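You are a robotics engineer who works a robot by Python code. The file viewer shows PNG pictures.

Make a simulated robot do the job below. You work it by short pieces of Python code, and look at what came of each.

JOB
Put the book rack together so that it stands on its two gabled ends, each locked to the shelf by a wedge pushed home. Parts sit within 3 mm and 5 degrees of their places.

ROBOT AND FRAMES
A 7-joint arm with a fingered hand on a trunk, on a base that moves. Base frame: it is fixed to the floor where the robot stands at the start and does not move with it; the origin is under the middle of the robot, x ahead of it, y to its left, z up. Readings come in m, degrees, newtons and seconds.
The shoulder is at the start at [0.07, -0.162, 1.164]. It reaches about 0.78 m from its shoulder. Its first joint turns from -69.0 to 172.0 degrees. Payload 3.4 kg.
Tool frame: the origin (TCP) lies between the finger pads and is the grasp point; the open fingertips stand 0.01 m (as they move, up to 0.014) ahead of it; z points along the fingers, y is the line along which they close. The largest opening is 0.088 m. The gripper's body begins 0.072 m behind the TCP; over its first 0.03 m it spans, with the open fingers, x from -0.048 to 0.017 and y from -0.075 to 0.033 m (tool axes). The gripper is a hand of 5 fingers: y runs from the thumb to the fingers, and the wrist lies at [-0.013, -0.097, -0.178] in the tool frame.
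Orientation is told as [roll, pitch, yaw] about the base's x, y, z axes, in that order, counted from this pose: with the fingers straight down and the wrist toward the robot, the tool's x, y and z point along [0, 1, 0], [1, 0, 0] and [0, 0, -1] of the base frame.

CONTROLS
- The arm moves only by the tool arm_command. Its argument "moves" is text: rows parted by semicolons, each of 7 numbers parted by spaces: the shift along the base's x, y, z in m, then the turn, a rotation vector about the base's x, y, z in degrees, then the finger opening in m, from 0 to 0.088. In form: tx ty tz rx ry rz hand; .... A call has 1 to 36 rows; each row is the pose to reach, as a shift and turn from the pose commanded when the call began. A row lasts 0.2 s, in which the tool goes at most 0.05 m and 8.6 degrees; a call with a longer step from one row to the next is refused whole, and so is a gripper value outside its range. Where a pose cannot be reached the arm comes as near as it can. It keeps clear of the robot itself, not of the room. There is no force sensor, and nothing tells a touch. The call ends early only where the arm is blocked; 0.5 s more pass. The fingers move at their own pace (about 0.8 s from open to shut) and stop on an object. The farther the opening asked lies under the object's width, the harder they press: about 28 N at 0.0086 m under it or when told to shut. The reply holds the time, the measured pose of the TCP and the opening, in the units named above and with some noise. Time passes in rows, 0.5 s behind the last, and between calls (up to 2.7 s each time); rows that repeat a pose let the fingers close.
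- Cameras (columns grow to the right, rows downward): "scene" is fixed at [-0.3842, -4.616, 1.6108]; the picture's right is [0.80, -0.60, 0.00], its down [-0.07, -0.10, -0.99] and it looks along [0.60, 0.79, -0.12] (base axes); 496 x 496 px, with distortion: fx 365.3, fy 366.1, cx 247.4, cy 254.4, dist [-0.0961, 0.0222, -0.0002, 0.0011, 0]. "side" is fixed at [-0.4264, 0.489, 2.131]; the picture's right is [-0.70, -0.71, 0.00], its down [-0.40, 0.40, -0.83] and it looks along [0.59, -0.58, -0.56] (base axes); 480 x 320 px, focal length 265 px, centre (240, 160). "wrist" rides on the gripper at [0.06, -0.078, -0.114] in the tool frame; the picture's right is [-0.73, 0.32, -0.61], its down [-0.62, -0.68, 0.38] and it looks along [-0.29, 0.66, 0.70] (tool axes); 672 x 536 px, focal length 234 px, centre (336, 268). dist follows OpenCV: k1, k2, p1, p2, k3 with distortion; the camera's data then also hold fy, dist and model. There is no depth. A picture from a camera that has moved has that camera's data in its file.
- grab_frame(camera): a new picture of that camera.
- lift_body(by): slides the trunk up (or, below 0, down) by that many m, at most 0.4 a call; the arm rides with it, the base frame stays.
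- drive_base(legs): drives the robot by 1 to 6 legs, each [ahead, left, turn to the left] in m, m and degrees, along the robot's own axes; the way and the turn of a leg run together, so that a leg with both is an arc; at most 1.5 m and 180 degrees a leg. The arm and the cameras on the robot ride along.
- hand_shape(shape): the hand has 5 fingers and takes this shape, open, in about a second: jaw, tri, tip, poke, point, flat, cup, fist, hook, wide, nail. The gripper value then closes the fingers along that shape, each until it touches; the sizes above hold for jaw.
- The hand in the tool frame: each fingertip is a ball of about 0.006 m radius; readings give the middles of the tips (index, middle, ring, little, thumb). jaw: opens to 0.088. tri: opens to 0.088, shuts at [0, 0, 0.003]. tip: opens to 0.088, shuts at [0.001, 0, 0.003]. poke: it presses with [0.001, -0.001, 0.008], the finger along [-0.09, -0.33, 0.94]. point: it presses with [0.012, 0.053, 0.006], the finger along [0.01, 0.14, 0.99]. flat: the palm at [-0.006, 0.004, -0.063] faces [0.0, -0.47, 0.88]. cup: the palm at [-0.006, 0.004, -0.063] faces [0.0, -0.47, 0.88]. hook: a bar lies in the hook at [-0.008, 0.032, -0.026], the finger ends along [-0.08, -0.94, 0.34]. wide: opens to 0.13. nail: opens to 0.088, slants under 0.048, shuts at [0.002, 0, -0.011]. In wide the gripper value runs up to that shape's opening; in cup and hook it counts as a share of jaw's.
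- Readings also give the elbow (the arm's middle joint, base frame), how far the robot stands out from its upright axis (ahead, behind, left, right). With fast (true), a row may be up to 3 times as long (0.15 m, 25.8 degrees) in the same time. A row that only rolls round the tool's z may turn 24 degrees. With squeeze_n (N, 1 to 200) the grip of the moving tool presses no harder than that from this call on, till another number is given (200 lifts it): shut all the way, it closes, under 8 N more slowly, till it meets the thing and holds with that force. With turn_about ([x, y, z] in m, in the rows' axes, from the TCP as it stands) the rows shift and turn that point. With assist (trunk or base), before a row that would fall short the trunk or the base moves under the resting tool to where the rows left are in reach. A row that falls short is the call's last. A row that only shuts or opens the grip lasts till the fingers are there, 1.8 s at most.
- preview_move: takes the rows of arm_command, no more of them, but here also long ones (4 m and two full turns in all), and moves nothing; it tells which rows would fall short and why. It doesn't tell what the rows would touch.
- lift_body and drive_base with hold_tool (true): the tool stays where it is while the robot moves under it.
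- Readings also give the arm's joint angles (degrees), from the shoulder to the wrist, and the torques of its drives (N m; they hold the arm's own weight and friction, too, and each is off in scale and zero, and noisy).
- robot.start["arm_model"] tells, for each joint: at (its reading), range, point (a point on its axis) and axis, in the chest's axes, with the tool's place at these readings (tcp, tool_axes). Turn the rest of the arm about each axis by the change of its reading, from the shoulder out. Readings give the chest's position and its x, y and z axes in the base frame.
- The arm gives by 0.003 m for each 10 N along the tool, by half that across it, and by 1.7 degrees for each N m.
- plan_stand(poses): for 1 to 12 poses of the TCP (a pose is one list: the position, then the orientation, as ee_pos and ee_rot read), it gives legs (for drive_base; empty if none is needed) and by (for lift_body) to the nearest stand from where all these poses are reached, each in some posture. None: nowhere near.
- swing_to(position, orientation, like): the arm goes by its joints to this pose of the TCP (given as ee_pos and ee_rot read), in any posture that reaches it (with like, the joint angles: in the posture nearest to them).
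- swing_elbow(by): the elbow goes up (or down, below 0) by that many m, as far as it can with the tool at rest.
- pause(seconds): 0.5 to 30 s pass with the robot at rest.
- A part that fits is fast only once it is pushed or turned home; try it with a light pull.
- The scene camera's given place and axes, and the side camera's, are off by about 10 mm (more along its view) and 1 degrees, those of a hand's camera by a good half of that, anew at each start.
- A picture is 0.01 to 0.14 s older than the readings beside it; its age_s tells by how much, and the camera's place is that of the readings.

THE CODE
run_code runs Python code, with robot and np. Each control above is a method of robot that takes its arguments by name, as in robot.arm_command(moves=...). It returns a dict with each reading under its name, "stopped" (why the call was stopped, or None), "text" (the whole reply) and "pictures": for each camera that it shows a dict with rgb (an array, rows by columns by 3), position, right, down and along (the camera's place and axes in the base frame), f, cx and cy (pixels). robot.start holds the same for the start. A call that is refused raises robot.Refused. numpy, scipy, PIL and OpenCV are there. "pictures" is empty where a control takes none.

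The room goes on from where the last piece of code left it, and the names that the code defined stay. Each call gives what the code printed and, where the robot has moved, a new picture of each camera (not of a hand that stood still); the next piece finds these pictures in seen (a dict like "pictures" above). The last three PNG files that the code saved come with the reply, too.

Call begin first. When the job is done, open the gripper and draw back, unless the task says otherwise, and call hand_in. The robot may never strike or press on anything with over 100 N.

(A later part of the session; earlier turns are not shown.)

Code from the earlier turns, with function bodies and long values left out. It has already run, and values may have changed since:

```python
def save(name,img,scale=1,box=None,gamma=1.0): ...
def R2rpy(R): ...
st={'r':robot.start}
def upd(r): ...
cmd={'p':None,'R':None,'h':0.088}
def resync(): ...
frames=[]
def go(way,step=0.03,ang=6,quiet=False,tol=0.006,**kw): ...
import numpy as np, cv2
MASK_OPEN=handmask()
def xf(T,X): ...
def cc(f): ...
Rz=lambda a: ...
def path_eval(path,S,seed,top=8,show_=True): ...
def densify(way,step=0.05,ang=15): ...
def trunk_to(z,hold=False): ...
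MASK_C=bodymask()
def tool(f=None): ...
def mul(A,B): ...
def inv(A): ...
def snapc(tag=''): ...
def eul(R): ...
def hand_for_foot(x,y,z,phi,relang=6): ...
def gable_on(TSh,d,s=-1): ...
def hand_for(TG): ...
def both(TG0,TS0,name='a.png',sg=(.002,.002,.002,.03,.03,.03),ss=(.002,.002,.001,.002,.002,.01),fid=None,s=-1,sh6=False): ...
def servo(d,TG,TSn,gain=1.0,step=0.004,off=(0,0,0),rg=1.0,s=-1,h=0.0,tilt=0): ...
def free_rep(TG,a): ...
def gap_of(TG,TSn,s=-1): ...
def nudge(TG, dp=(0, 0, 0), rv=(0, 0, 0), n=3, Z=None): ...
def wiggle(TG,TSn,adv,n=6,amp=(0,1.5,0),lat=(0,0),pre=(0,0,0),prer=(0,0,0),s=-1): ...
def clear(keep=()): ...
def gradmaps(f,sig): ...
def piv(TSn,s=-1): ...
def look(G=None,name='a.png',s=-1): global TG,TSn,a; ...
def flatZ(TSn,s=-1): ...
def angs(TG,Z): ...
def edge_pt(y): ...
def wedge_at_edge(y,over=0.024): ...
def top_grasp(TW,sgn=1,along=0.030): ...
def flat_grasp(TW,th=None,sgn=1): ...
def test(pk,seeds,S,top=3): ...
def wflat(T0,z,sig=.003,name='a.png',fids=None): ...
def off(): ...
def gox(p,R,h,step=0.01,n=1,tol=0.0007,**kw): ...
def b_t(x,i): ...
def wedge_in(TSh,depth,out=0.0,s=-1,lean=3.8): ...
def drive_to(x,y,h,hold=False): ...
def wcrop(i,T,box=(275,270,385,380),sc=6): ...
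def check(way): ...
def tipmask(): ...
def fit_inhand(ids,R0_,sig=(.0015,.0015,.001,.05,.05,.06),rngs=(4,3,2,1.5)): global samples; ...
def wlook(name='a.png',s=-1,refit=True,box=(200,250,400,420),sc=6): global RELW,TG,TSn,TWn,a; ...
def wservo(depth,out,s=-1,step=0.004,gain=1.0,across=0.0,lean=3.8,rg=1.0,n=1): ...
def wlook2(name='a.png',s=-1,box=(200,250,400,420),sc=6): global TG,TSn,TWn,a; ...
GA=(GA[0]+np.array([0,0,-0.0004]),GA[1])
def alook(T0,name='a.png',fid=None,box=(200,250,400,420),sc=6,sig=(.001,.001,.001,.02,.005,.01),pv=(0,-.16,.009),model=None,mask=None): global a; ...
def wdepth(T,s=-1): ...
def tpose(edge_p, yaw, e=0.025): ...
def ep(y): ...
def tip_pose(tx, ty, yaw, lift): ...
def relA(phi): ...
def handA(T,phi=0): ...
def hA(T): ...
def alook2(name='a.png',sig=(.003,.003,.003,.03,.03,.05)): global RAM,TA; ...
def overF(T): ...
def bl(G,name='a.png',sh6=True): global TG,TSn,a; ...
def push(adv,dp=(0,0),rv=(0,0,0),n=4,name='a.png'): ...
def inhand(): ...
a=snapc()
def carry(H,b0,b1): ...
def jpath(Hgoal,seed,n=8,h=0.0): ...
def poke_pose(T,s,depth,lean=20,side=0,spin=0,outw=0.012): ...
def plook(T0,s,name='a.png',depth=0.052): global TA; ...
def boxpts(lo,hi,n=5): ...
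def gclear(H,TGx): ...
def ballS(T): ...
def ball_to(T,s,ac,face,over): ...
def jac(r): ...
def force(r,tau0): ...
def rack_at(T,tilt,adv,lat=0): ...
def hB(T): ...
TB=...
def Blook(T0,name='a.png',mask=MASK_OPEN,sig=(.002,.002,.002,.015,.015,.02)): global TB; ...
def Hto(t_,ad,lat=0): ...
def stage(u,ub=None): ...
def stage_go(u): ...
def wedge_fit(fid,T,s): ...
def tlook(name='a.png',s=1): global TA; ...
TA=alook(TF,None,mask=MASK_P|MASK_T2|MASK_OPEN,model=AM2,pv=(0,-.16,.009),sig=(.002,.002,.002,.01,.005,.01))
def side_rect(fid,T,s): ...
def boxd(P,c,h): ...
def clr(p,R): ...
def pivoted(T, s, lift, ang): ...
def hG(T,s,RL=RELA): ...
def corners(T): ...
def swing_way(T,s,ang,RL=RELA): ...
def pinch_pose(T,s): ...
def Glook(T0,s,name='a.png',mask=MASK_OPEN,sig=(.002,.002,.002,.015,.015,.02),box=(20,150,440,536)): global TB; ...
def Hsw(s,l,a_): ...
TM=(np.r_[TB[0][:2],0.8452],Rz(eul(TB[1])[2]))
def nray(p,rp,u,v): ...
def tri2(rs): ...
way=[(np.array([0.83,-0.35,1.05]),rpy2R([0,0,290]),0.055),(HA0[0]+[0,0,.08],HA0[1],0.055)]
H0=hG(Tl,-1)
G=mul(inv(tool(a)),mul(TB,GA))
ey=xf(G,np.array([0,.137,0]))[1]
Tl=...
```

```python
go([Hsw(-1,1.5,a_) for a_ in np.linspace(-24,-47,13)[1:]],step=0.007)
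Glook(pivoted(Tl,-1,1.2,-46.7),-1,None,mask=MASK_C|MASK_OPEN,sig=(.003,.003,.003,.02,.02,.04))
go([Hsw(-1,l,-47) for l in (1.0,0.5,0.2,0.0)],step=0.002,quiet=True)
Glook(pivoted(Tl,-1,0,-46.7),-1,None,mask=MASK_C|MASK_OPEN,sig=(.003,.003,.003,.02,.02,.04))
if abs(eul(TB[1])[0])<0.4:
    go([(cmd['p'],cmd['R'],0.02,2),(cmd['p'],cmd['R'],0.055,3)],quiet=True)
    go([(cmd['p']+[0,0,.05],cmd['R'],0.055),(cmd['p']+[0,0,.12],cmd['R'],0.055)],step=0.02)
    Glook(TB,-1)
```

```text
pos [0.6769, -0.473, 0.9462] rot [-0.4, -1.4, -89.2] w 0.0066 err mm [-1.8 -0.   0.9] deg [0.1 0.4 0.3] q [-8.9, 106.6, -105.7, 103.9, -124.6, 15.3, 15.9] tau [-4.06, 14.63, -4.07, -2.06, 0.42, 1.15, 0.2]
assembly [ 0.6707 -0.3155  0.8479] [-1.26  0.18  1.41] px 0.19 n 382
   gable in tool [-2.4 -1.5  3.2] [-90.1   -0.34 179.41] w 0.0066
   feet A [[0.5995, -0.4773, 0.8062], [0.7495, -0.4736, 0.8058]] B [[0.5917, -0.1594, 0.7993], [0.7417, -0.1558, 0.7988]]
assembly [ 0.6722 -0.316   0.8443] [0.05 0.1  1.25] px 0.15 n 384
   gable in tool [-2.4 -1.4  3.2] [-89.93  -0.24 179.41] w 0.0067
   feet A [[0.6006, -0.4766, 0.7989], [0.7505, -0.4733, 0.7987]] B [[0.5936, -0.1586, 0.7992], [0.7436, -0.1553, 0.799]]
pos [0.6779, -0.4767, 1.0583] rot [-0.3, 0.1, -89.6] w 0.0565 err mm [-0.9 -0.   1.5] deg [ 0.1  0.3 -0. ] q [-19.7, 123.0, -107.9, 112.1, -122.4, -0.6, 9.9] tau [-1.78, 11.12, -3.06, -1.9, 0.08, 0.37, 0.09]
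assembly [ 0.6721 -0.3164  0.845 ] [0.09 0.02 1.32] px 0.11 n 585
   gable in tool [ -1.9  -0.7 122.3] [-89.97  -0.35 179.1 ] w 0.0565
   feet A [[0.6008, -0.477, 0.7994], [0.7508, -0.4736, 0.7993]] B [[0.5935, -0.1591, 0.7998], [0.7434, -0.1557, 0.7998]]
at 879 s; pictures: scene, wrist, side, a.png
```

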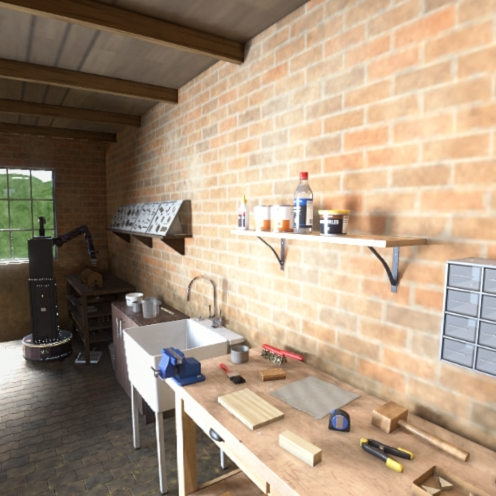

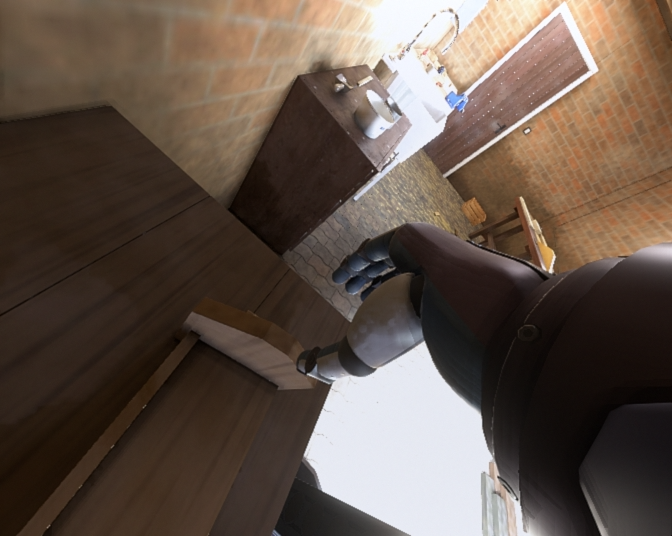

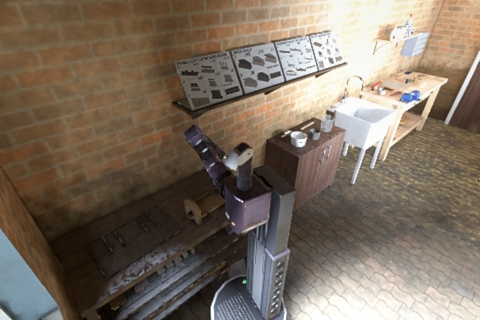

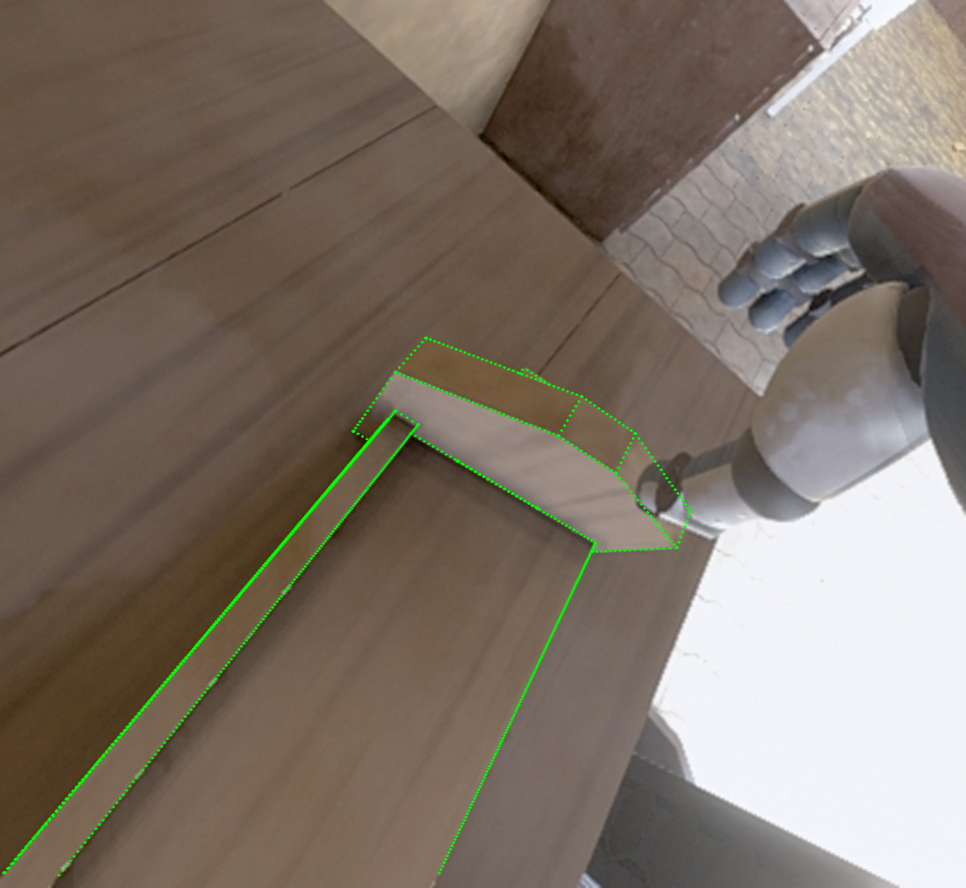

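```python
TF=(np.r_[TB[0][:2],0.8452],Rz(eul(TB[1])[2]));upS=TF[1][:,2]
Hp1=pinch_pose(TF,-1);o1=-TF[1][:,1]
trunk_to(1.40)
r=upd(robot.hand_shape(shape='tip'));resync();go([(cmd['p'],cmd['R'],0.032,3)],quiet=True)
b1=np.array(st['r']['robot x, y, heading'])
for b0 in ([0.18,-0.22,30.],[0.17,-0.24,20.],[0.17,-0.24,10.],[0.15,-0.26,20.]):
    Hs0=carry((cmd['p'],cmd['R']),b1,np.array(b0));print(b0,np.round(Hs0[0],2),np.round(R2rpy(Hs0[1])))
    way=[Hs0,(Hp1[0]+upS*.20+o1*.06,Hp1[1]),(Hp1[0]+upS*.08+o1*.04,Hp1[1]),(Hp1[0]+upS*.022+o1*.014,Hp1[1]),Hp1]
    sc,Qs=path_eval(densify(way,0.05,10),np.array([b0+[1.40]]),st['r']['joint angles'],1);print(np.round(Qs[::4,0]))
```

```text
t 880.7 pos [0.6791, -0.4771, 1.1596] rot [-0.4, 0.2, -89.5] w 0.0565 stopped None 
  q [-19.1, 123.0, -108.3, 112.1, -136.3, -0.4, 23.6] tau [-1.62, 11.6, -3.54, -1.33, 0.08, 0.37, -0.01] elbow [0.633, -0.2118, 1.5417] base [0.1891, -0.2013, 74.6]
[0.18, -0.22, 30.0] [ 0.33 -0.76  1.16] [  -0.    0. -134.]
[ 0.18 -0.22 30.    1.4 ] margin 7 elbow z 1.27 [ -21.  122. -107.  111. -112.   -2.    0.] [  12.   69.  -87.   55. -117.  -36. -110.]
[[ -21.  122. -107.  111. -112.   -2.    0.]
 [  32.  137. -114.  123. -143.   29.  -21.]
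 [  62.  138. -115.  119. -141.   23.  -66.]
 [  44.  117. -109.  101. -118.  -16. -103.]
 [  16.   92.  -91.   76. -120.  -37. -106.]
 [  12.   69.  -87.   55. -117.  -36. -110.]]
[0.17, -0.24, 20.0] [ 0.23 -0.8   1.16] [  -0.    0. -144.]
[ 0.17 -0.24 20.    1.4 ] margin 6 elbow z 1.26 [ -21.  122. -108.  111. -112.   -2.    0.] [  32.   63.  -98.   58. -126.  -26. -108.]
[[ -21.  122. -108.  111. -112.   -2.    0.]
 [  29.  137. -109.  128. -143.   32.  -17.]
 [  60.  134. -111.  128. -145.   34.  -57.]
 [  65.  116. -110.  113. -128.   11.  -97.]
 [ -32.   94.  -22.   85. -148.  -20.  -86.]
 [  32.   68.  -96.   62. -129.  -25. -106.]]
[0.17, -0.24, 10.0] [ 0.13 -0.8   1.16] [  -0.    0. -154.]
[ 0.17 -0.24 10.    1.4 ] margin -99 elbow z 1.39 [ -21.  122. -108.  111. -112.   -2.    0.] [  52.   93.  -88.   98.  -62.   12. -172.]
[[ -21.  122. -108.  111. -112.   -2.    0.]
 [  27.  137. -107.  132. -143.   35.  -15.]
 [  57.  131. -107.  135. -146.   41.  -50.]
 [  70.  113. -108.  121. -137.   25.  -85.]]
[0.15, -0.26, 20.0] [ 0.21 -0.82  1.16] [  -0.    0. -144.]
[ 0.15 -0.26 20.    1.4 ] margin -99 elbow z 1.40 [ -21.  122. -108.  111. -112.   -2.    0.] [ -66.   99.    5.   88. -118.  -22. -111.]
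[[ -21.  122. -108.  111. -112.   -2.    0.]
 [  28.  136. -108.  129. -143.   33.  -16.]
 [  60.  132. -109.  130. -145.   37.  -54.]
 [  68.  114. -110.  114. -131.   16.  -93.]
 [ -61.  101.    1.   84. -128.  -21.  -98.]]
at 883 s; pictures: scene, wrist, side
```

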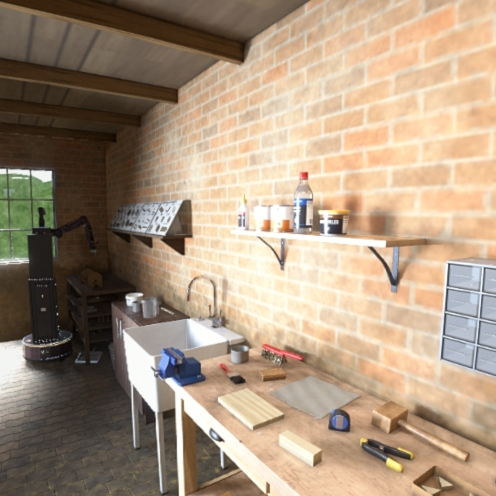

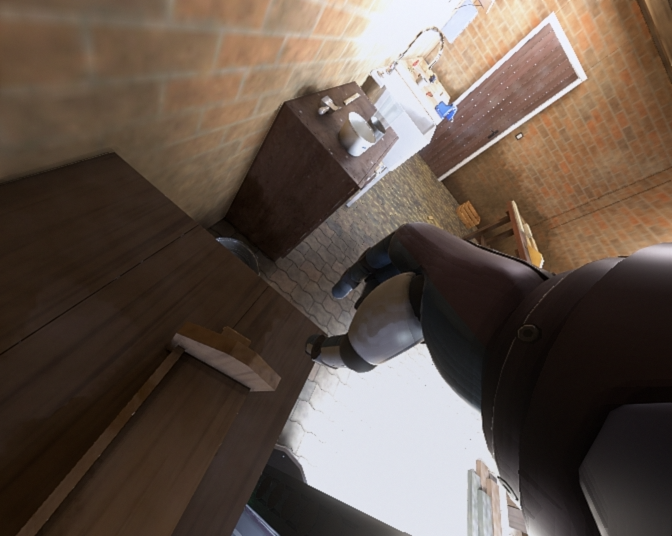

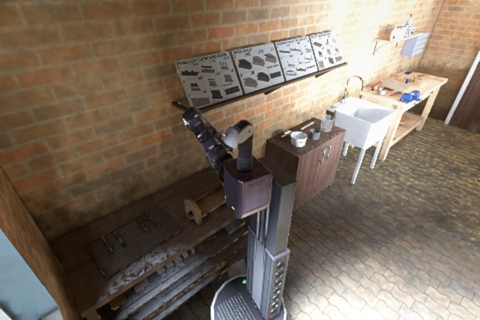

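```python
drive_to(0.18,-0.22,30)
way=jpath((Hp1[0]+upS*.24+o1*.07,Hp1[1]),[0,105,-78,80,-118,-40,-105],h=0.032)
check(way)
```

```text
t 886.1 pos [0.3317, -0.7619, 1.1599] rot [-0.3, 0.1, -134.3] w 0.0337 stopped None 
  q [-19.3, 123.2, -108.2, 112.2, -136.3, -0.6, 23.5] tau [-1.73, 10.74, -2.96, -1.68, 0.1, 0.38, 0.07] elbow [0.4922, -0.545, 1.5406] base [0.1744, -0.222, 29.9]
goal q [  -1.  111.  -77.   87. -122.  -42.  -97.] [0.]
[[0.371, -0.738, 1.13], [0.415, -0.713, 1.106], [0.46, -0.687, 1.09], [0.504, -0.66, 1.082], [0.549, -0.634, 1.081], [0.593, -0.61, 1.087], [0.636, -0.587, 1.1], [0.678, -0.567, 1.12]]
[ 0.17 -0.22 29.9   1.4 ] margin 25 elbow z 1.49 [ -23.  122. -106.  111. -112.   -3.    1.] [   2.  111.  -78.   87. -123.  -41.  -96.]
[[ -23.  122. -106.  111. -112.   -3.    1.]
 [ -24.  121. -102.  109. -114.   -9.  -10.]
 [ -23.  120.  -97.  106. -117.  -15.  -19.]
 [ -21.  118.  -93.  103. -119.  -20.  -30.]
 [ -17.  117.  -90.   99. -121.  -25.  -42.]
 [ -13.  116.  -86.   96. -122.  -29.  -55.]
 [  -9.  115.  -83.   93. -122.  -33.  -68.]
 [  -4.  113.  -81.   90. -123.  -37.  -82.]
 [   2.  111.  -78.   87. -123.  -41.  -96.]]
every row is in reach
at 886 s; pictures: scene, wrist, side
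```

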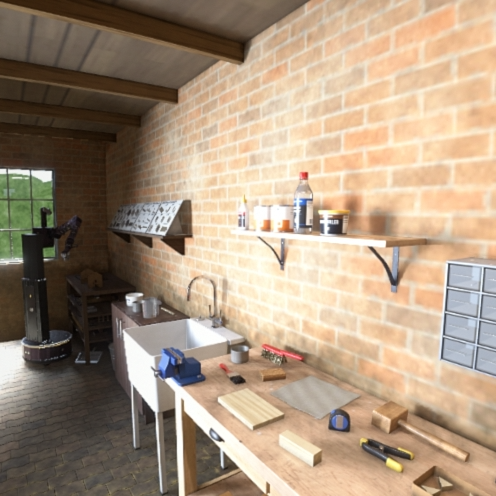

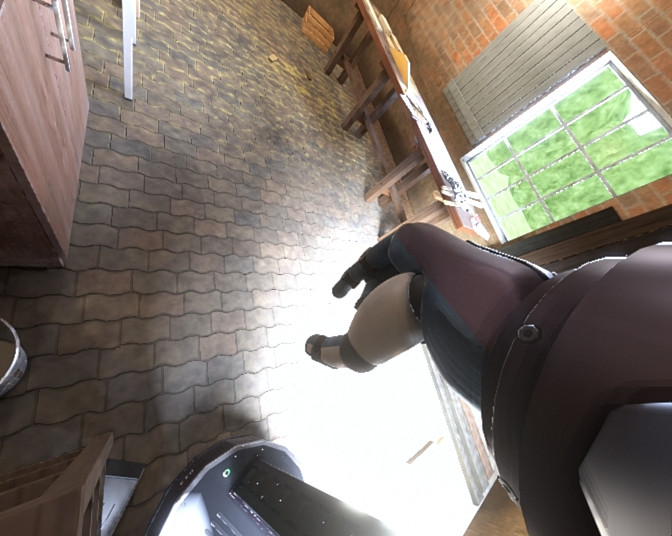

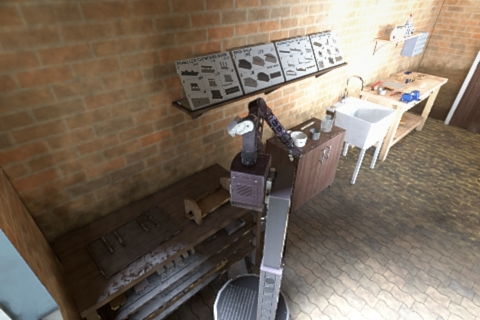

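```python
i=snapc();p_,rp_=st['r']['ee_pos'],st['r']['ee_rot']
for u,v in ((407,463),(432,442),(440,439)):
    o,d=nray(p_,rp_,u,v);print(np.round(o-d*o[2]/d[2],3))
for p2,rp2,uvs in (([0.5659,-0.3509,1.1429],[27.5,36.1,-164.4],((569,147),(603,107),(620,95))),([0.668,-0.1608,1.055],[0.3,0.2,138.0],((219,115),(219,85),(221,75)))):
    for u,v in uvs:
        o,d=nray(p2,rp2,u,v);print('  ',np.round(o-d*o[2]/d[2],3))
save('a.png',frames[i]['rgb'],scale=4,box=(300,340,540,536),gamma=3.0)
```

```text
[-0.913  0.154  0.   ]
[-1.24   0.185  0.   ]
[-1.348  0.215  0.   ]
   [-0.893  0.163  0.   ]
   [-1.216  0.186  0.   ]
   [-1.338  0.224  0.   ]
   [-0.896  0.161  0.   ]
   [-1.199  0.189  0.   ]
   [-1.322  0.213  0.   ]
at 886 s; pictures: a.png
```

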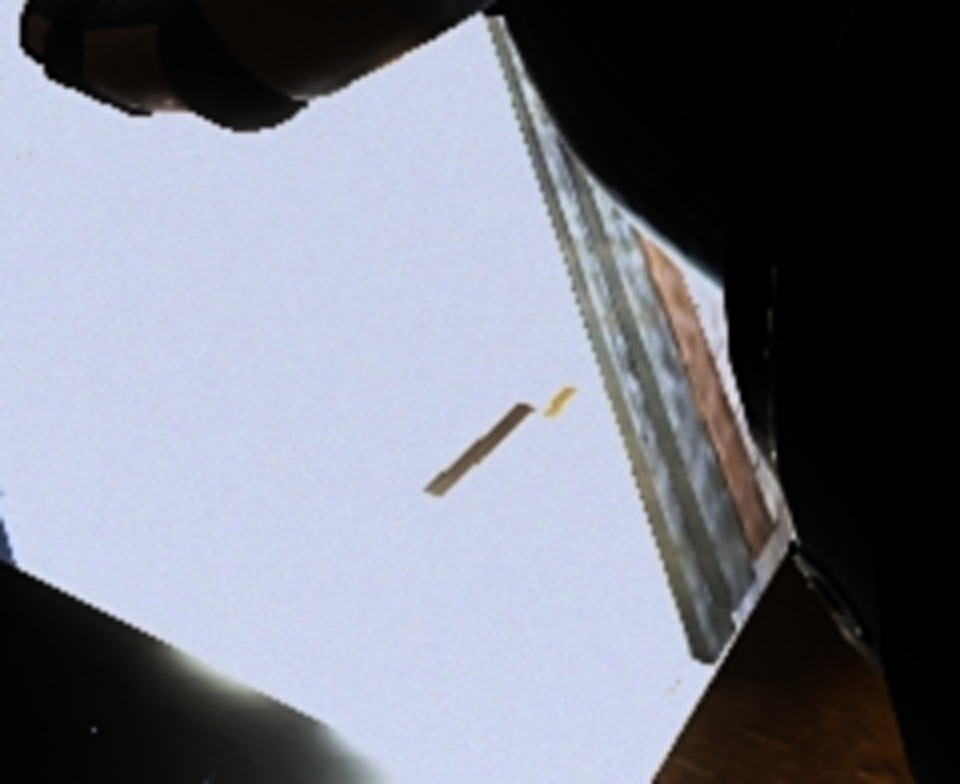

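```python
go(way,step=0.04,ang=7)
way=[(Hp1[0]+upS*.08+o1*.04,Hp1[1],0.032),(Hp1[0]+upS*.022+o1*.014,Hp1[1],0.032)]
check(way+[(Hp1[0],Hp1[1],0.032)])
go(way,step=0.02)
tlook('a.png',s=-1);a_w1=a;T_w1=TA
```

```text
pos [0.6795, -0.5678, 1.1197] rot [30.2, 0.3, 0.9] w 0.0337 err mm [ 1.6 -1.2 -0.3] deg [ 0.2  0.3 -0.4] q [28.3, 111.5, -91.6, 88.4, -142.6, -32.6, -84.0] tau [0.92, 11.53, 2.51, -2.15, 0.38, -0.4, 0.0]
[ 0.17 -0.22 29.9   1.4 ] margin 36 elbow z 1.26 [   5.  111.  -80.   87. -126.  -40.  -94.] [  10.   69.  -83.   55. -121.  -34. -108.]
[[   5.  111.  -80.   87. -126.  -40.  -94.]
 [   5.  105.  -80.   84. -123.  -38.  -99.]
 [   5.   98.  -80.   80. -121.  -37. -103.]
 [   5.   91.  -79.   75. -121.  -36. -105.]
 [   6.   84.  -79.   68. -122.  -36. -105.]
 [   7.   79.  -80.   64. -122.  -35. -107.]
 [   9.   73.  -81.   59. -122.  -35. -107.]
 [  10.   69.  -83.   55. -121.  -34. -108.]]
every row is in reach
pos [0.678, -0.5111, 0.9035] rot [30.3, 0.2, 1.0] w 0.0337 err mm [ 1.4 -0.4  1.5] deg [ 0.3  0.2 -0.3] q [28.3, 73.2, -111.5, 60.6, -106.2, -40.5, -113.4] tau [2.71, 11.08, 1.36, -1.49, 0.31, -0.44, -0.02]
assembly [ 0.6703 -0.3154  0.8475] [-0.01 -0.09  1.3 ] px 0.19 n 566
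   tips (across, from face, over tenon) [[25.3, 26.6, 35.4], [-20.0, 27.6, 36.4]] w 0.0337 feet z [0.8021 0.8021] lag [ 1.4 -0.4  1.5]
at 894 s; pictures: scene, wrist, side, a.png
```

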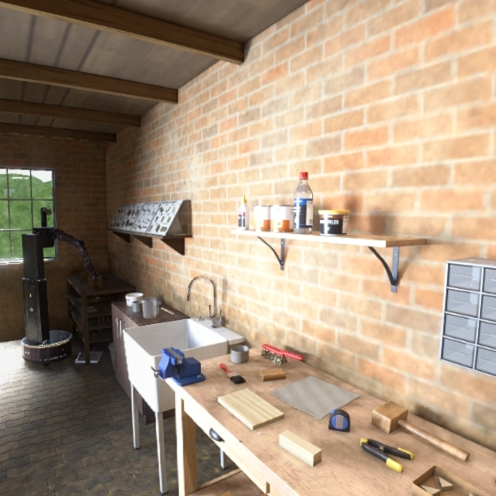

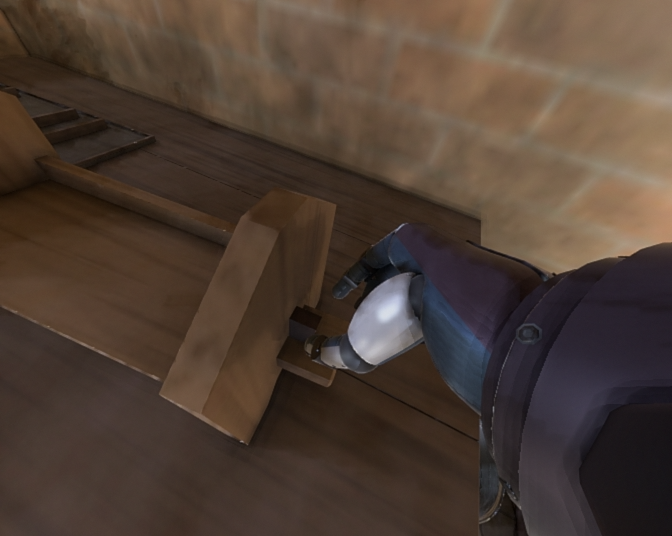

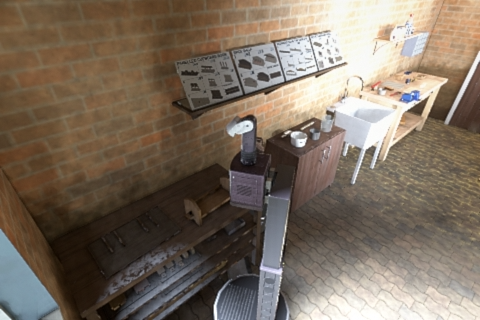

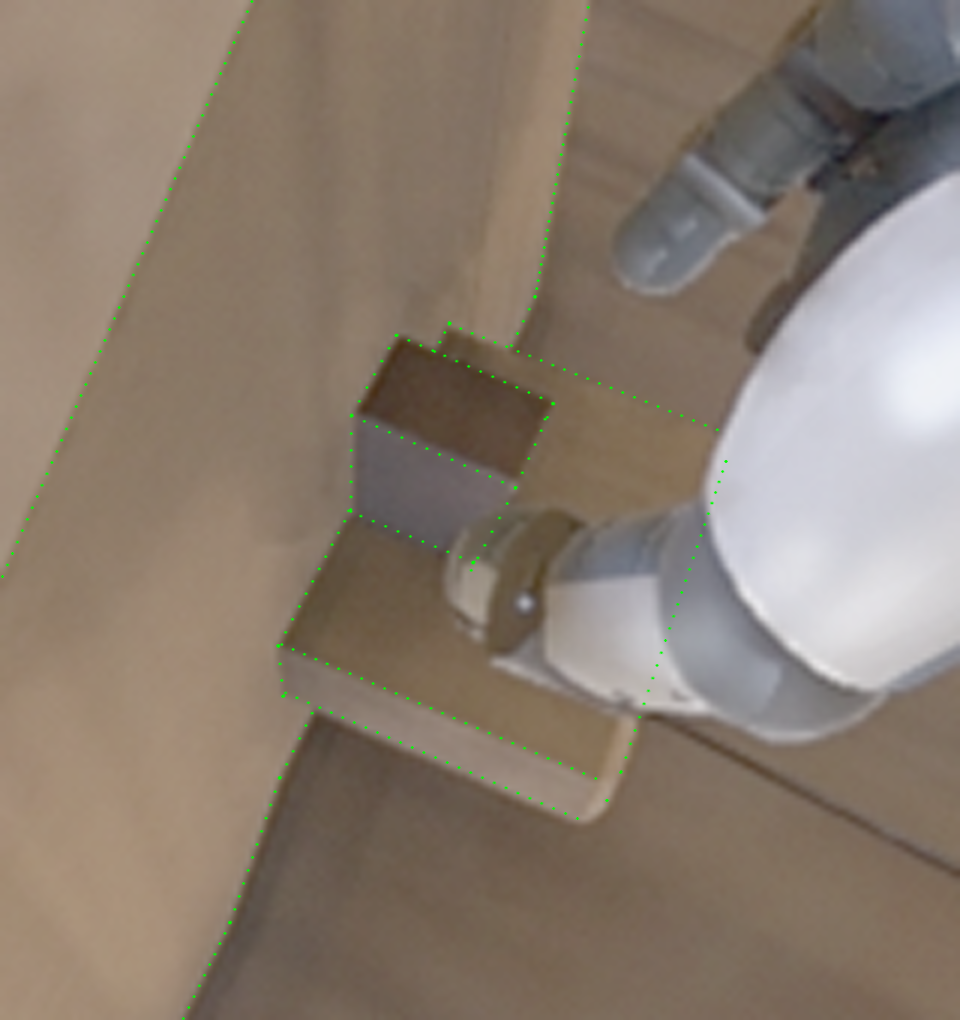

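```python
both(mul(TA,GA),TA,None,sg=(.001,.001,.001,.02,.01,.01),ss=(.001,.001,.001,.02,.004,.01),fid=a,s=-1,sh6=True)
go([(cmd['p']+TA[1]@np.array([-0.0025,0.0155,-0.0208]),cmd['R'],0.032)],step=0.005,quiet=True);tlook(None,s=-1)
go([(cmd['p'],cmd['R'],0.02,2)],quiet=True)
go([(cmd['p'],cmd['R'],0.0,4)],squeeze_n=10,quiet=True);tlook('b.png',s=-1)
tau0=np.array(st['r']['joint torques']);P_grip=cmd['p'].copy()
for k in range(3):
    go([(cmd['p']+upS*0.002,cmd['R'],0.0,2)],step=0.002,quiet=True);tlook('a.png' if k==2 else None,s=-1)
    print('   F',np.round(force(st['r'],tau0),1))
```

```text
fit px 0.21/0.12 n 249/285 | mortise off: across -0.42 up -0.99 gap 0.26 mm | tilt(top inward+) -0.11 yaw 0.09 roll -0.32 | shelf [ 0.6702 -0.3152  0.8476] [-0.15  0.24  1.16] sd [0.07 0.11 0.09] [0.18 0.95 0.45]
assembly [ 0.6708 -0.3149  0.8467] [ 0.   -0.11  1.3 ] px 0.23 n 555
   tips (across, from face, over tenon) [[23.2, 11.6, 14.7], [-22.1, 12.5, 15.6]] w 0.0337 feet z [0.8013 0.8013] lag [ 2.1 -0.6  0.3]
assembly [ 0.6705 -0.3149  0.8468] [ 0.   -0.13  1.35] px 0.21 n 551
   tips (across, from face, over tenon) [[9.3, 10.5, 15.1], [-10.0, 12.3, 16.3]] w 0.0102 feet z [0.8014 0.8014] lag [ 2.1 -0.4  0.2]
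assembly [ 0.6713 -0.3145  0.846 ] [ 0.02 -0.1   1.36] px 0.20 n 548
   tips (across, from face, over tenon) [[9.6, 10.6, 18.1], [-9.7, 12.5, 19.2]] w 0.0101 feet z [0.8006 0.8007] lag [ 3.2 -0.1  0.9]
   F [-0.4 -0.6  0.4]
assembly [ 0.6704 -0.3148  0.8453] [-0.   -0.06  1.32] px 0.20 n 546
   tips (across, from face, over tenon) [[9.5, 10.4, 19.9], [-9.8, 12.2, 21.0]] w 0.0101 feet z [0.7999 0.7998] lag [ 1.9 -0.1  0.4]
   F [-0.  -0.6 -0. ]
assembly [ 0.6699 -0.3146  0.8459] [-0.02 -0.02  1.37] px 0.20 n 547
   tips (across, from face, over tenon) [[9.5, 10.3, 21.5], [-9.8, 12.2, 22.7]] w 0.0101 feet z [0.8006 0.8005] lag [ 1.4 -0.1  1.1]
   F [-0.5 -1.1  0.2]
at 902 s; pictures: scene, wrist, side, b.png, a.png
```

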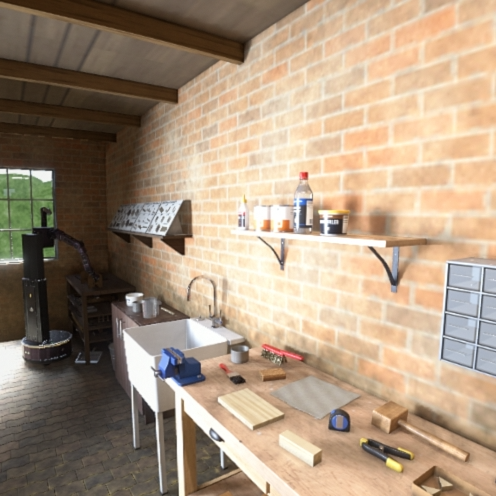

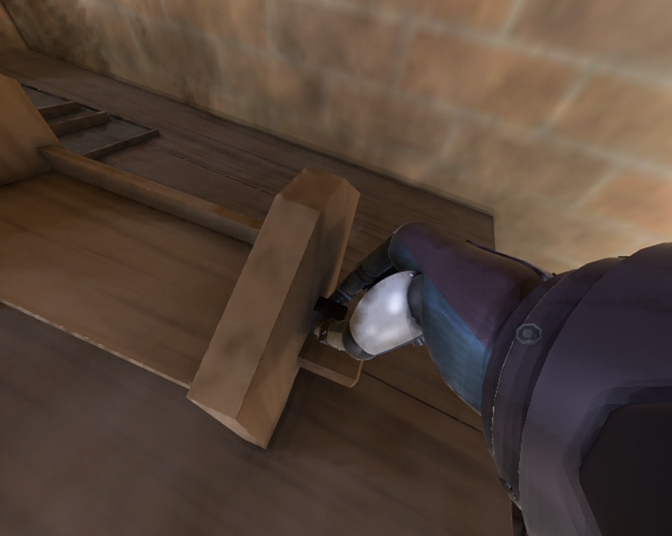

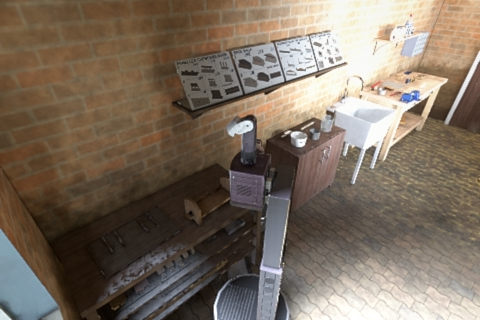

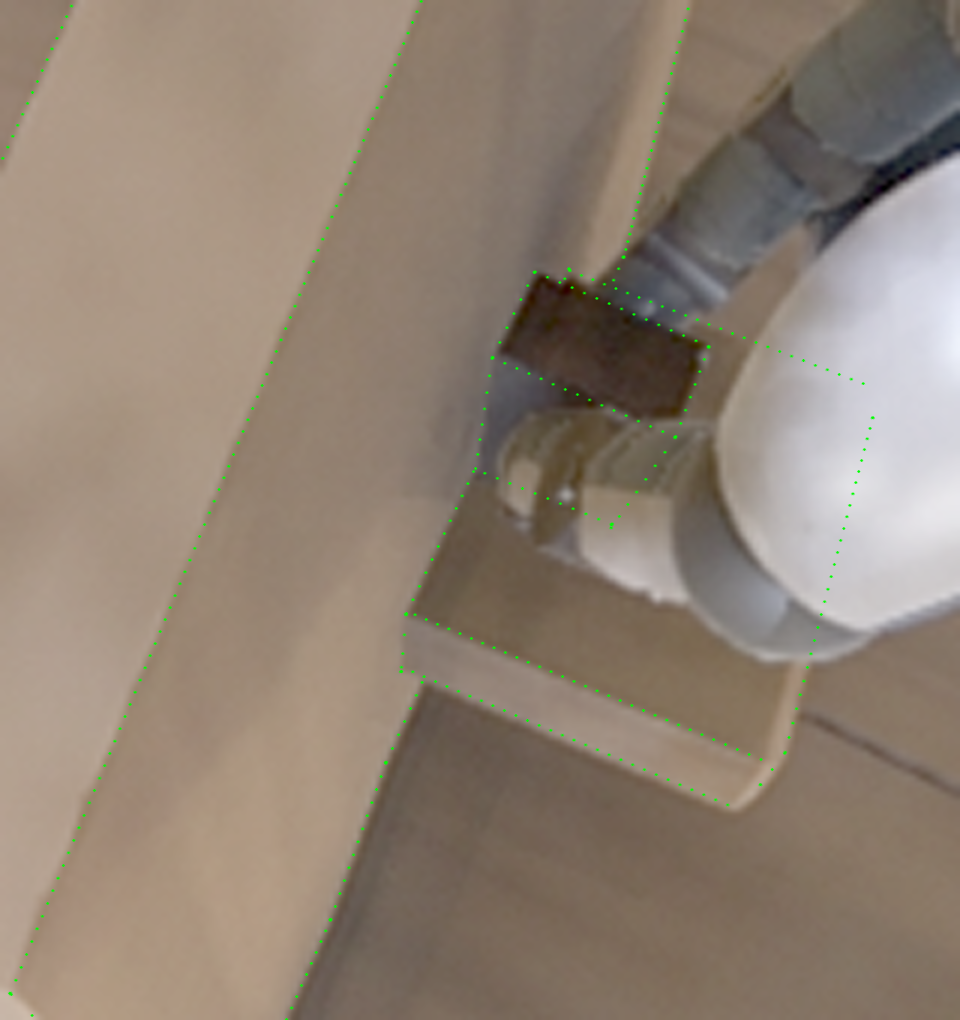

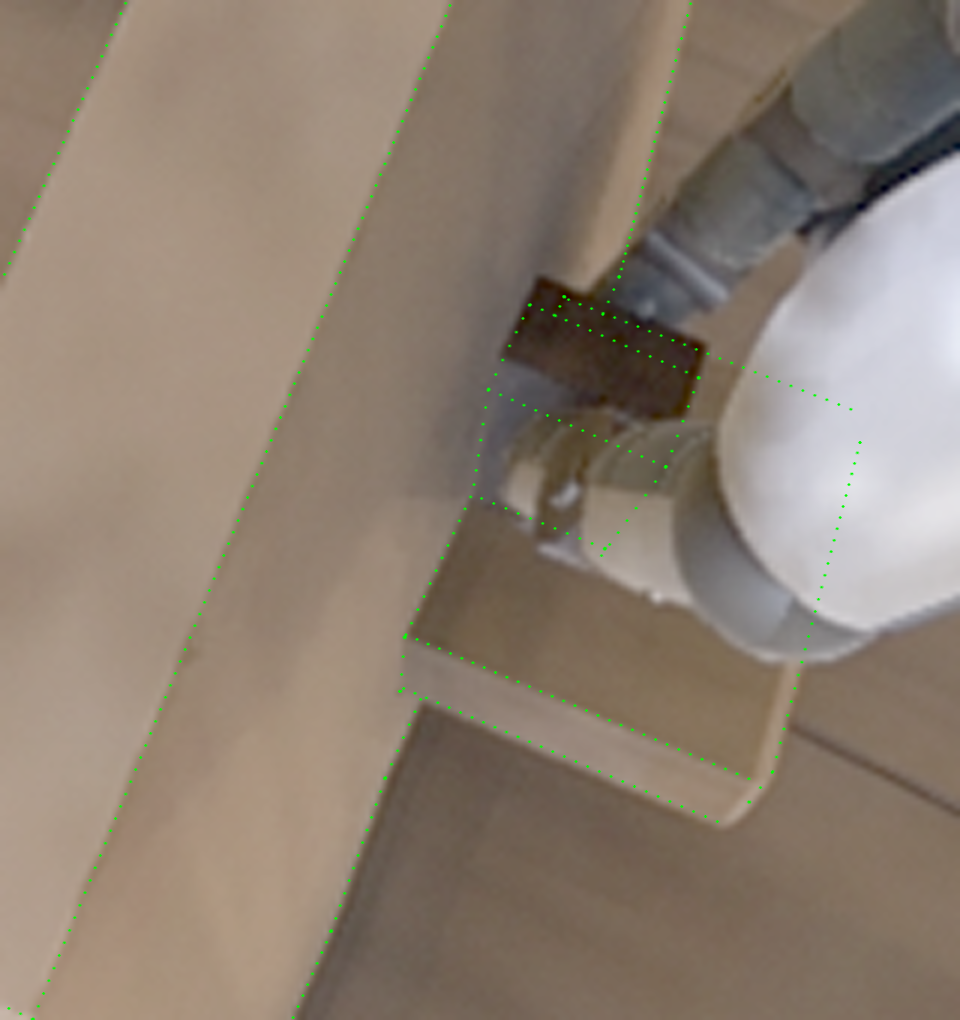

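```python
go([(cmd['p'],cmd['R'],0.0,3)],squeeze_n=200,quiet=True);tlook(None,s=-1)
go([(P_grip,cmd['R'],0.0,2)],step=0.0015,quiet=True);tlook(None,s=-1);print('   F',np.round(force(st['r'],tau0),1))
for k in range(4):
    go([(cmd['p']-upS*0.002,cmd['R'],0.0,2)],step=0.002,quiet=True);tlook('a.png' if k==3 else None,s=-1)
    print('   F',np.round(force(st['r'],tau0),1))
```

```text
assembly [ 0.6701 -0.3147  0.8459] [-0.03 -0.05  1.32] px 0.21 n 544
   tips (across, from face, over tenon) [[8.9, 11.0, 21.7], [-9.3, 11.0, 21.9]] w 0.0077 feet z [0.8006 0.8004] lag [ 1.3 -0.2  1.2]
assembly [ 0.671  -0.3152  0.8451] [-0.05 -0.12  1.37] px 0.20 n 550
   tips (across, from face, over tenon) [[8.7, 11.0, 17.2], [-9.5, 11.0, 17.4]] w 0.0077 feet z [0.7998 0.7996] lag [ 2.1 -1.2  0.7]
   F [-0.4 -0.7  3. ]
assembly [ 0.6701 -0.315   0.8456] [-0.02 -0.09  1.33] px 0.21 n 554
   tips (across, from face, over tenon) [[8.6, 11.0, 14.6], [-9.6, 11.0, 14.8]] w 0.0078 feet z [0.8002 0.8001] lag [ 0.4 -1.3  1. ]
   F [-0.1 -0.5  3.6]
assembly [ 0.6701 -0.3149  0.8457] [ 0.02 -0.02  1.33] px 0.23 n 553
   tips (across, from face, over tenon) [[8.6, 11.2, 14.3], [-9.6, 11.2, 14.5]] w 0.0078 feet z [0.8002 0.8003] lag [ 0.4 -1.5  2.7]
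   F [0.9 0.5 5. ]
assembly [ 0.6709 -0.3149  0.8456] [-0.06 -0.07  1.27] px 0.22 n 556
   tips (across, from face, over tenon) [[8.7, 11.4, 13.7], [-8.8, 11.3, 14.4]] w 0.0078 feet z [0.8004 0.8001] lag [ 1.7 -0.2  4.6]
   F [-0.1  0.4  9.1]
assembly [ 0.6708 -0.315   0.8457] [-0.05 -0.04  1.28] px 0.23 n 552
   tips (across, from face, over tenon) [[8.6, 11.3, 13.4], [-8.9, 11.2, 14.1]] w 0.0079 feet z [0.8005 0.8002] lag [ 1.6 -0.2  6.4]
   F [-0.1  0.1 11.4]
at 906 s; pictures: scene, wrist, side, a.png
```

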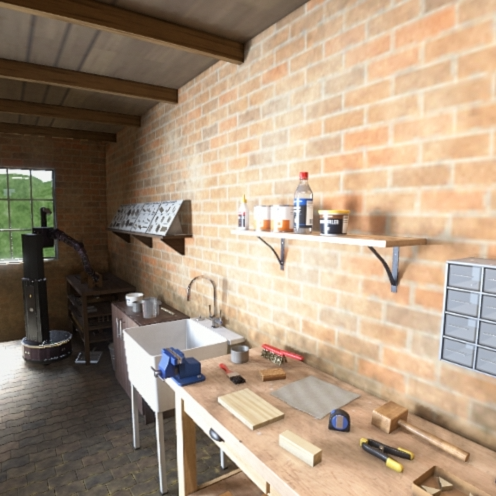

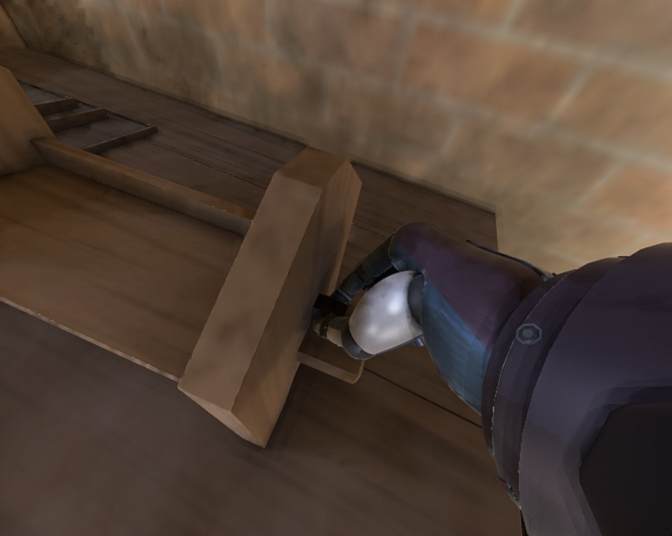

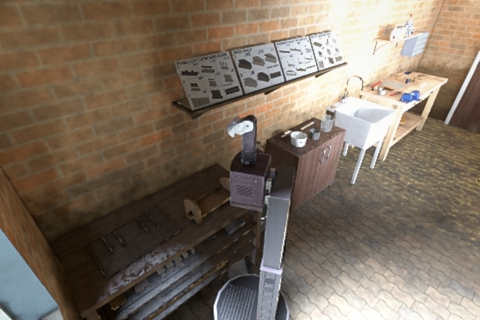

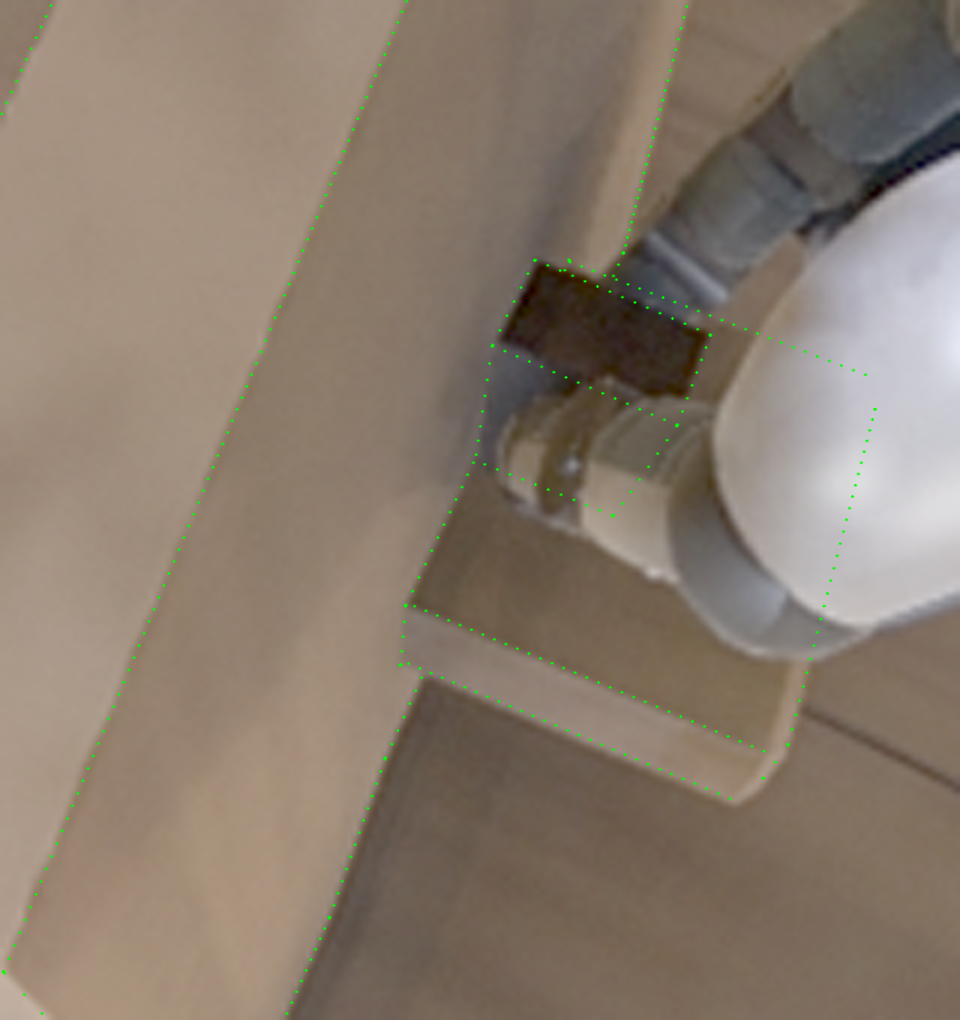

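```python
def pull_test(s,n=5,start=None,name='a.png'):
    for k in range(n):
        go([(cmd['p']+upS*0.002,cmd['R'],0.0,1)],step=0.002,quiet=True);tlook(name if k==n-1 else None,s=s)
        print('   cmd dz %.1f F'%((cmd['p']-P_grip)[2]*1000),np.round(force(st['r'],tau0),1))
go([(P_grip-upS*0.003,cmd['R'],0.0,1)],step=0.002,quiet=True);tlook(None,s=-1);print('   F',np.round(force(st['r'],tau0),1))
pull_test(-1,4)
```

```text
assembly [ 0.6709 -0.3144  0.8457] [0.   0.01 1.32] px 0.21 n 551
   tips (across, from face, over tenon) [[8.6, 11.3, 14.2], [-8.9, 11.2, 15.0]] w 0.0078 feet z [0.8003 0.8003] lag [2.4 0.2 1.5]
   F [-0.8  0.1  4.7]
assembly [ 0.6708 -0.3145  0.8456] [-0.04 -0.08  1.33] px 0.23 n 553
   tips (across, from face, over tenon) [[8.6, 11.2, 14.7], [-9.1, 11.8, 14.9]] w 0.0076 feet z [0.8003 0.8001] lag [2.3 0.3 0. ]
   cmd dz -1.0 F [ 0.6  0.9 -0.5]
assembly [ 0.6696 -0.316   0.8456] [-0.08 -0.08  1.34] px 0.20 n 549
   tips (across, from face, over tenon) [[8.5, 11.4, 17.3], [-9.2, 12.0, 17.6]] w 0.0075 feet z [0.8004 0.7999] lag [ 0.3 -1.1  0.6]
   cmd dz 1.0 F [ 0.6  0.6 -0.7]
assembly [ 0.6702 -0.3149  0.8454] [-0.   -0.03  1.32] px 0.22 n 550
   tips (across, from face, over tenon) [[8.5, 11.7, 18.4], [-9.2, 12.2, 18.7]] w 0.0075 feet z [0.8 0.8] lag [ 1.4 -1.5 -0.5]
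   cmd dz 3.0 F [ 0.   0.8 -0. ]
assembly [ 0.6702 -0.314   0.8454] [-0.01 -0.04  1.36] px 0.21 n 544
   tips (across, from face, over tenon) [[8.5, 12.1, 20.6], [-9.2, 12.7, 20.9]] w 0.0075 feet z [0.8 0.8] lag [1.8 0.1 0. ]
   cmd dz 5.0 F [ 0.6  0.7 -0.5]
at 910 s; pictures: scene, wrist, side, a.png
```

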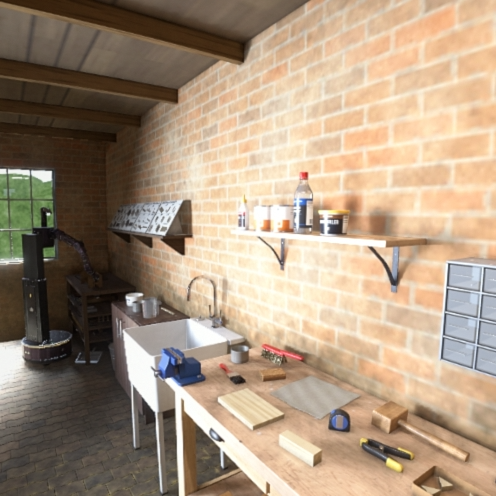

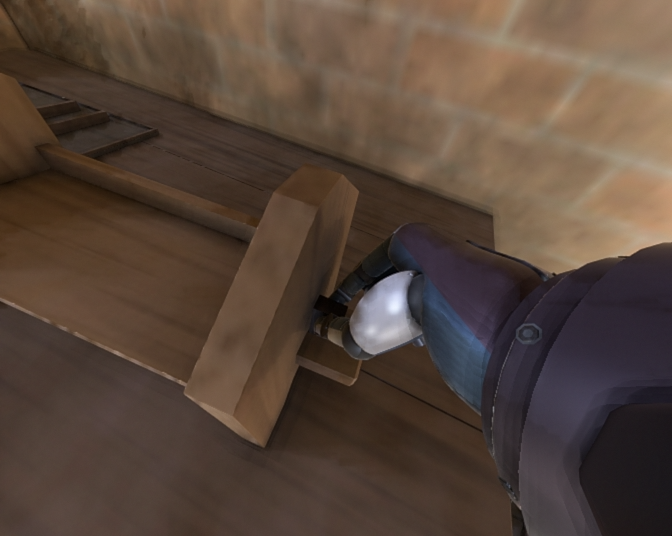

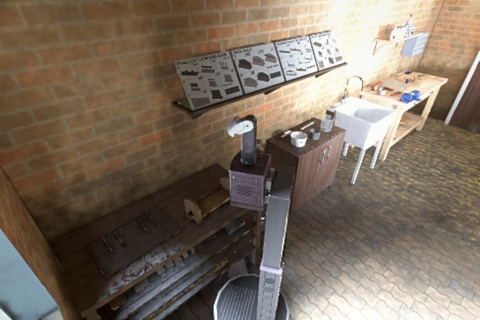

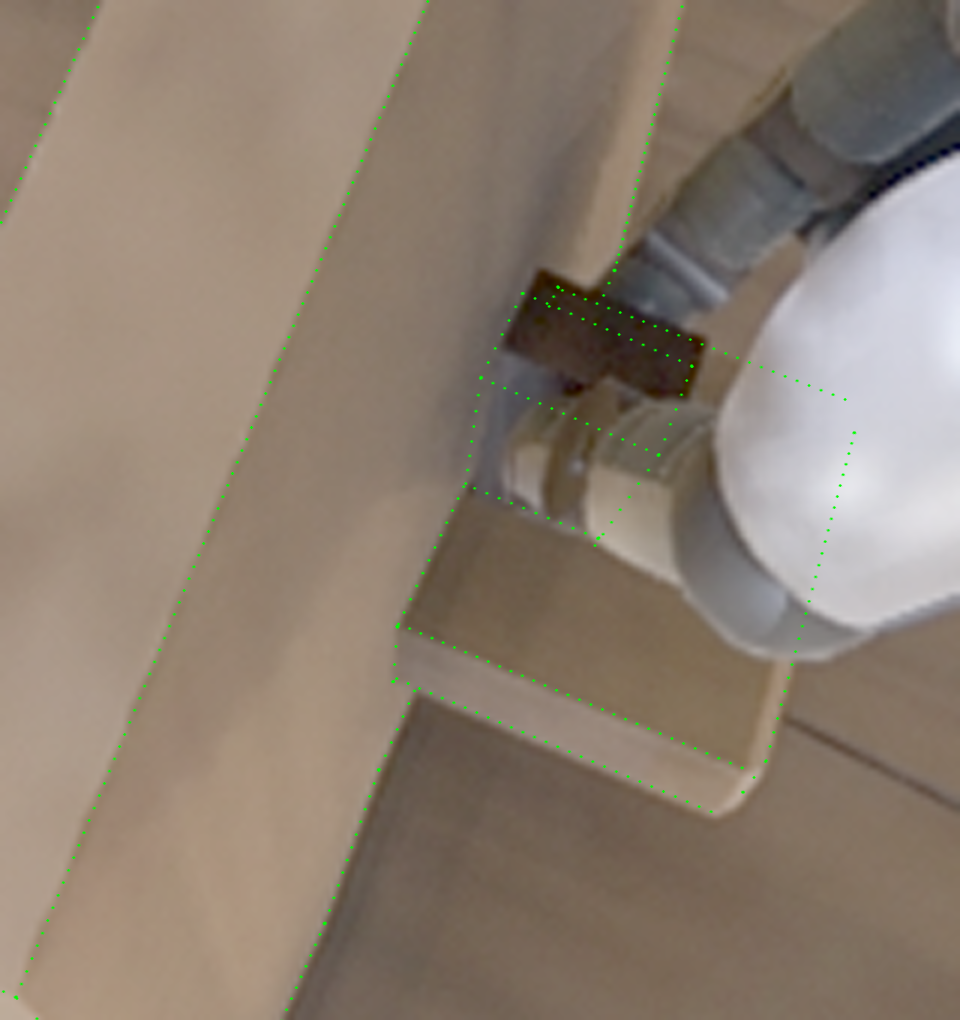

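```python
go([(P_grip-upS*0.004,cmd['R'],0.0,2)],step=0.0015,quiet=True);tlook(None,s=-1);print('   F',np.round(force(st['r'],tau0),1))
go([(P_grip-upS*0.002,cmd['R'],0.0,1)],quiet=True)
go([(cmd['p'],cmd['R'],0.032,4)],quiet=True)
go([(Hp1[0]+upS*.022+o1*.016,Hp1[1],0.032)],step=0.006,quiet=True);tlook('a.png',s=-1)
go([(Hp1[0]+upS*.08+o1*.05,Hp1[1],0.032),(Hp1[0]+upS*.15+o1*.07,Hp1[1],0.032)],step=0.02,quiet=True)
r=upd(robot.hand_shape(shape='poke'));resync();cmd['h']=0.0
TF=(np.r_[TA[0][:2],0.8452],Rz(eul(TA[1])[2]))
Hk1=poke_pose(TF,-1,0.052,18,-4,5)
way=[(Hk1[0]+upS*0.13+o1*0.04,Hk1[1],0.0),(Hk1[0]+upS*0.06+o1*0.025,Hk1[1],0.0)]
check(way+[(Hk1[0]+upS*0.008,Hk1[1],0.0),(Hk1[0]-upS*0.025,Hk1[1],0.0)])
```

```text
assembly [ 0.6703 -0.3157  0.8455] [ 0.03 -0.05  1.39] px 0.22 n 555
   tips (across, from face, over tenon) [[8.6, 11.4, 13.8], [-9.3, 11.7, 15.5]] w 0.0076 feet z [0.8    0.8001] lag [ 2.2 -1.5  1.2]
   F [0.4 1.2 6.2]
assembly [ 0.6698 -0.3144  0.8457] [ 0.02 -0.07  1.31] px 0.19 n 571
   tips (across, from face, over tenon) [[24.9, 30.2, 35.6], [-19.1, 29.6, 36.6]] w 0.0332 feet z [0.8003 0.8004] lag [ 0.9 -0.3  0.1]
[ 0.17 -0.22 29.9   1.4 ] margin 11 elbow z 1.24 [  16.   95.  -90.   74. -127.  -39.  -98.] [   9.   64.  -92.   64.  -67.  -54. -157.]
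[[  16.   95.  -90.   74. -127.  -39.  -98.]
 [  19.   97.  -96.   88.  -91.  -40. -135.]
 [  17.   94.  -97.   97.  -66.  -54. -160.]
 [  14.   88.  -95.   92.  -66.  -55. -161.]
 [  12.   81.  -94.   85.  -65.  -56. -160.]
 [  11.   76.  -93.   81.  -65.  -56. -161.]
 [  11.   71.  -93.   75.  -64.  -56. -161.]
 [   9.   64.  -92.   64.  -67.  -54. -157.]]
every row is in reach
at 920 s; pictures: scene, wrist, side, a.png
```

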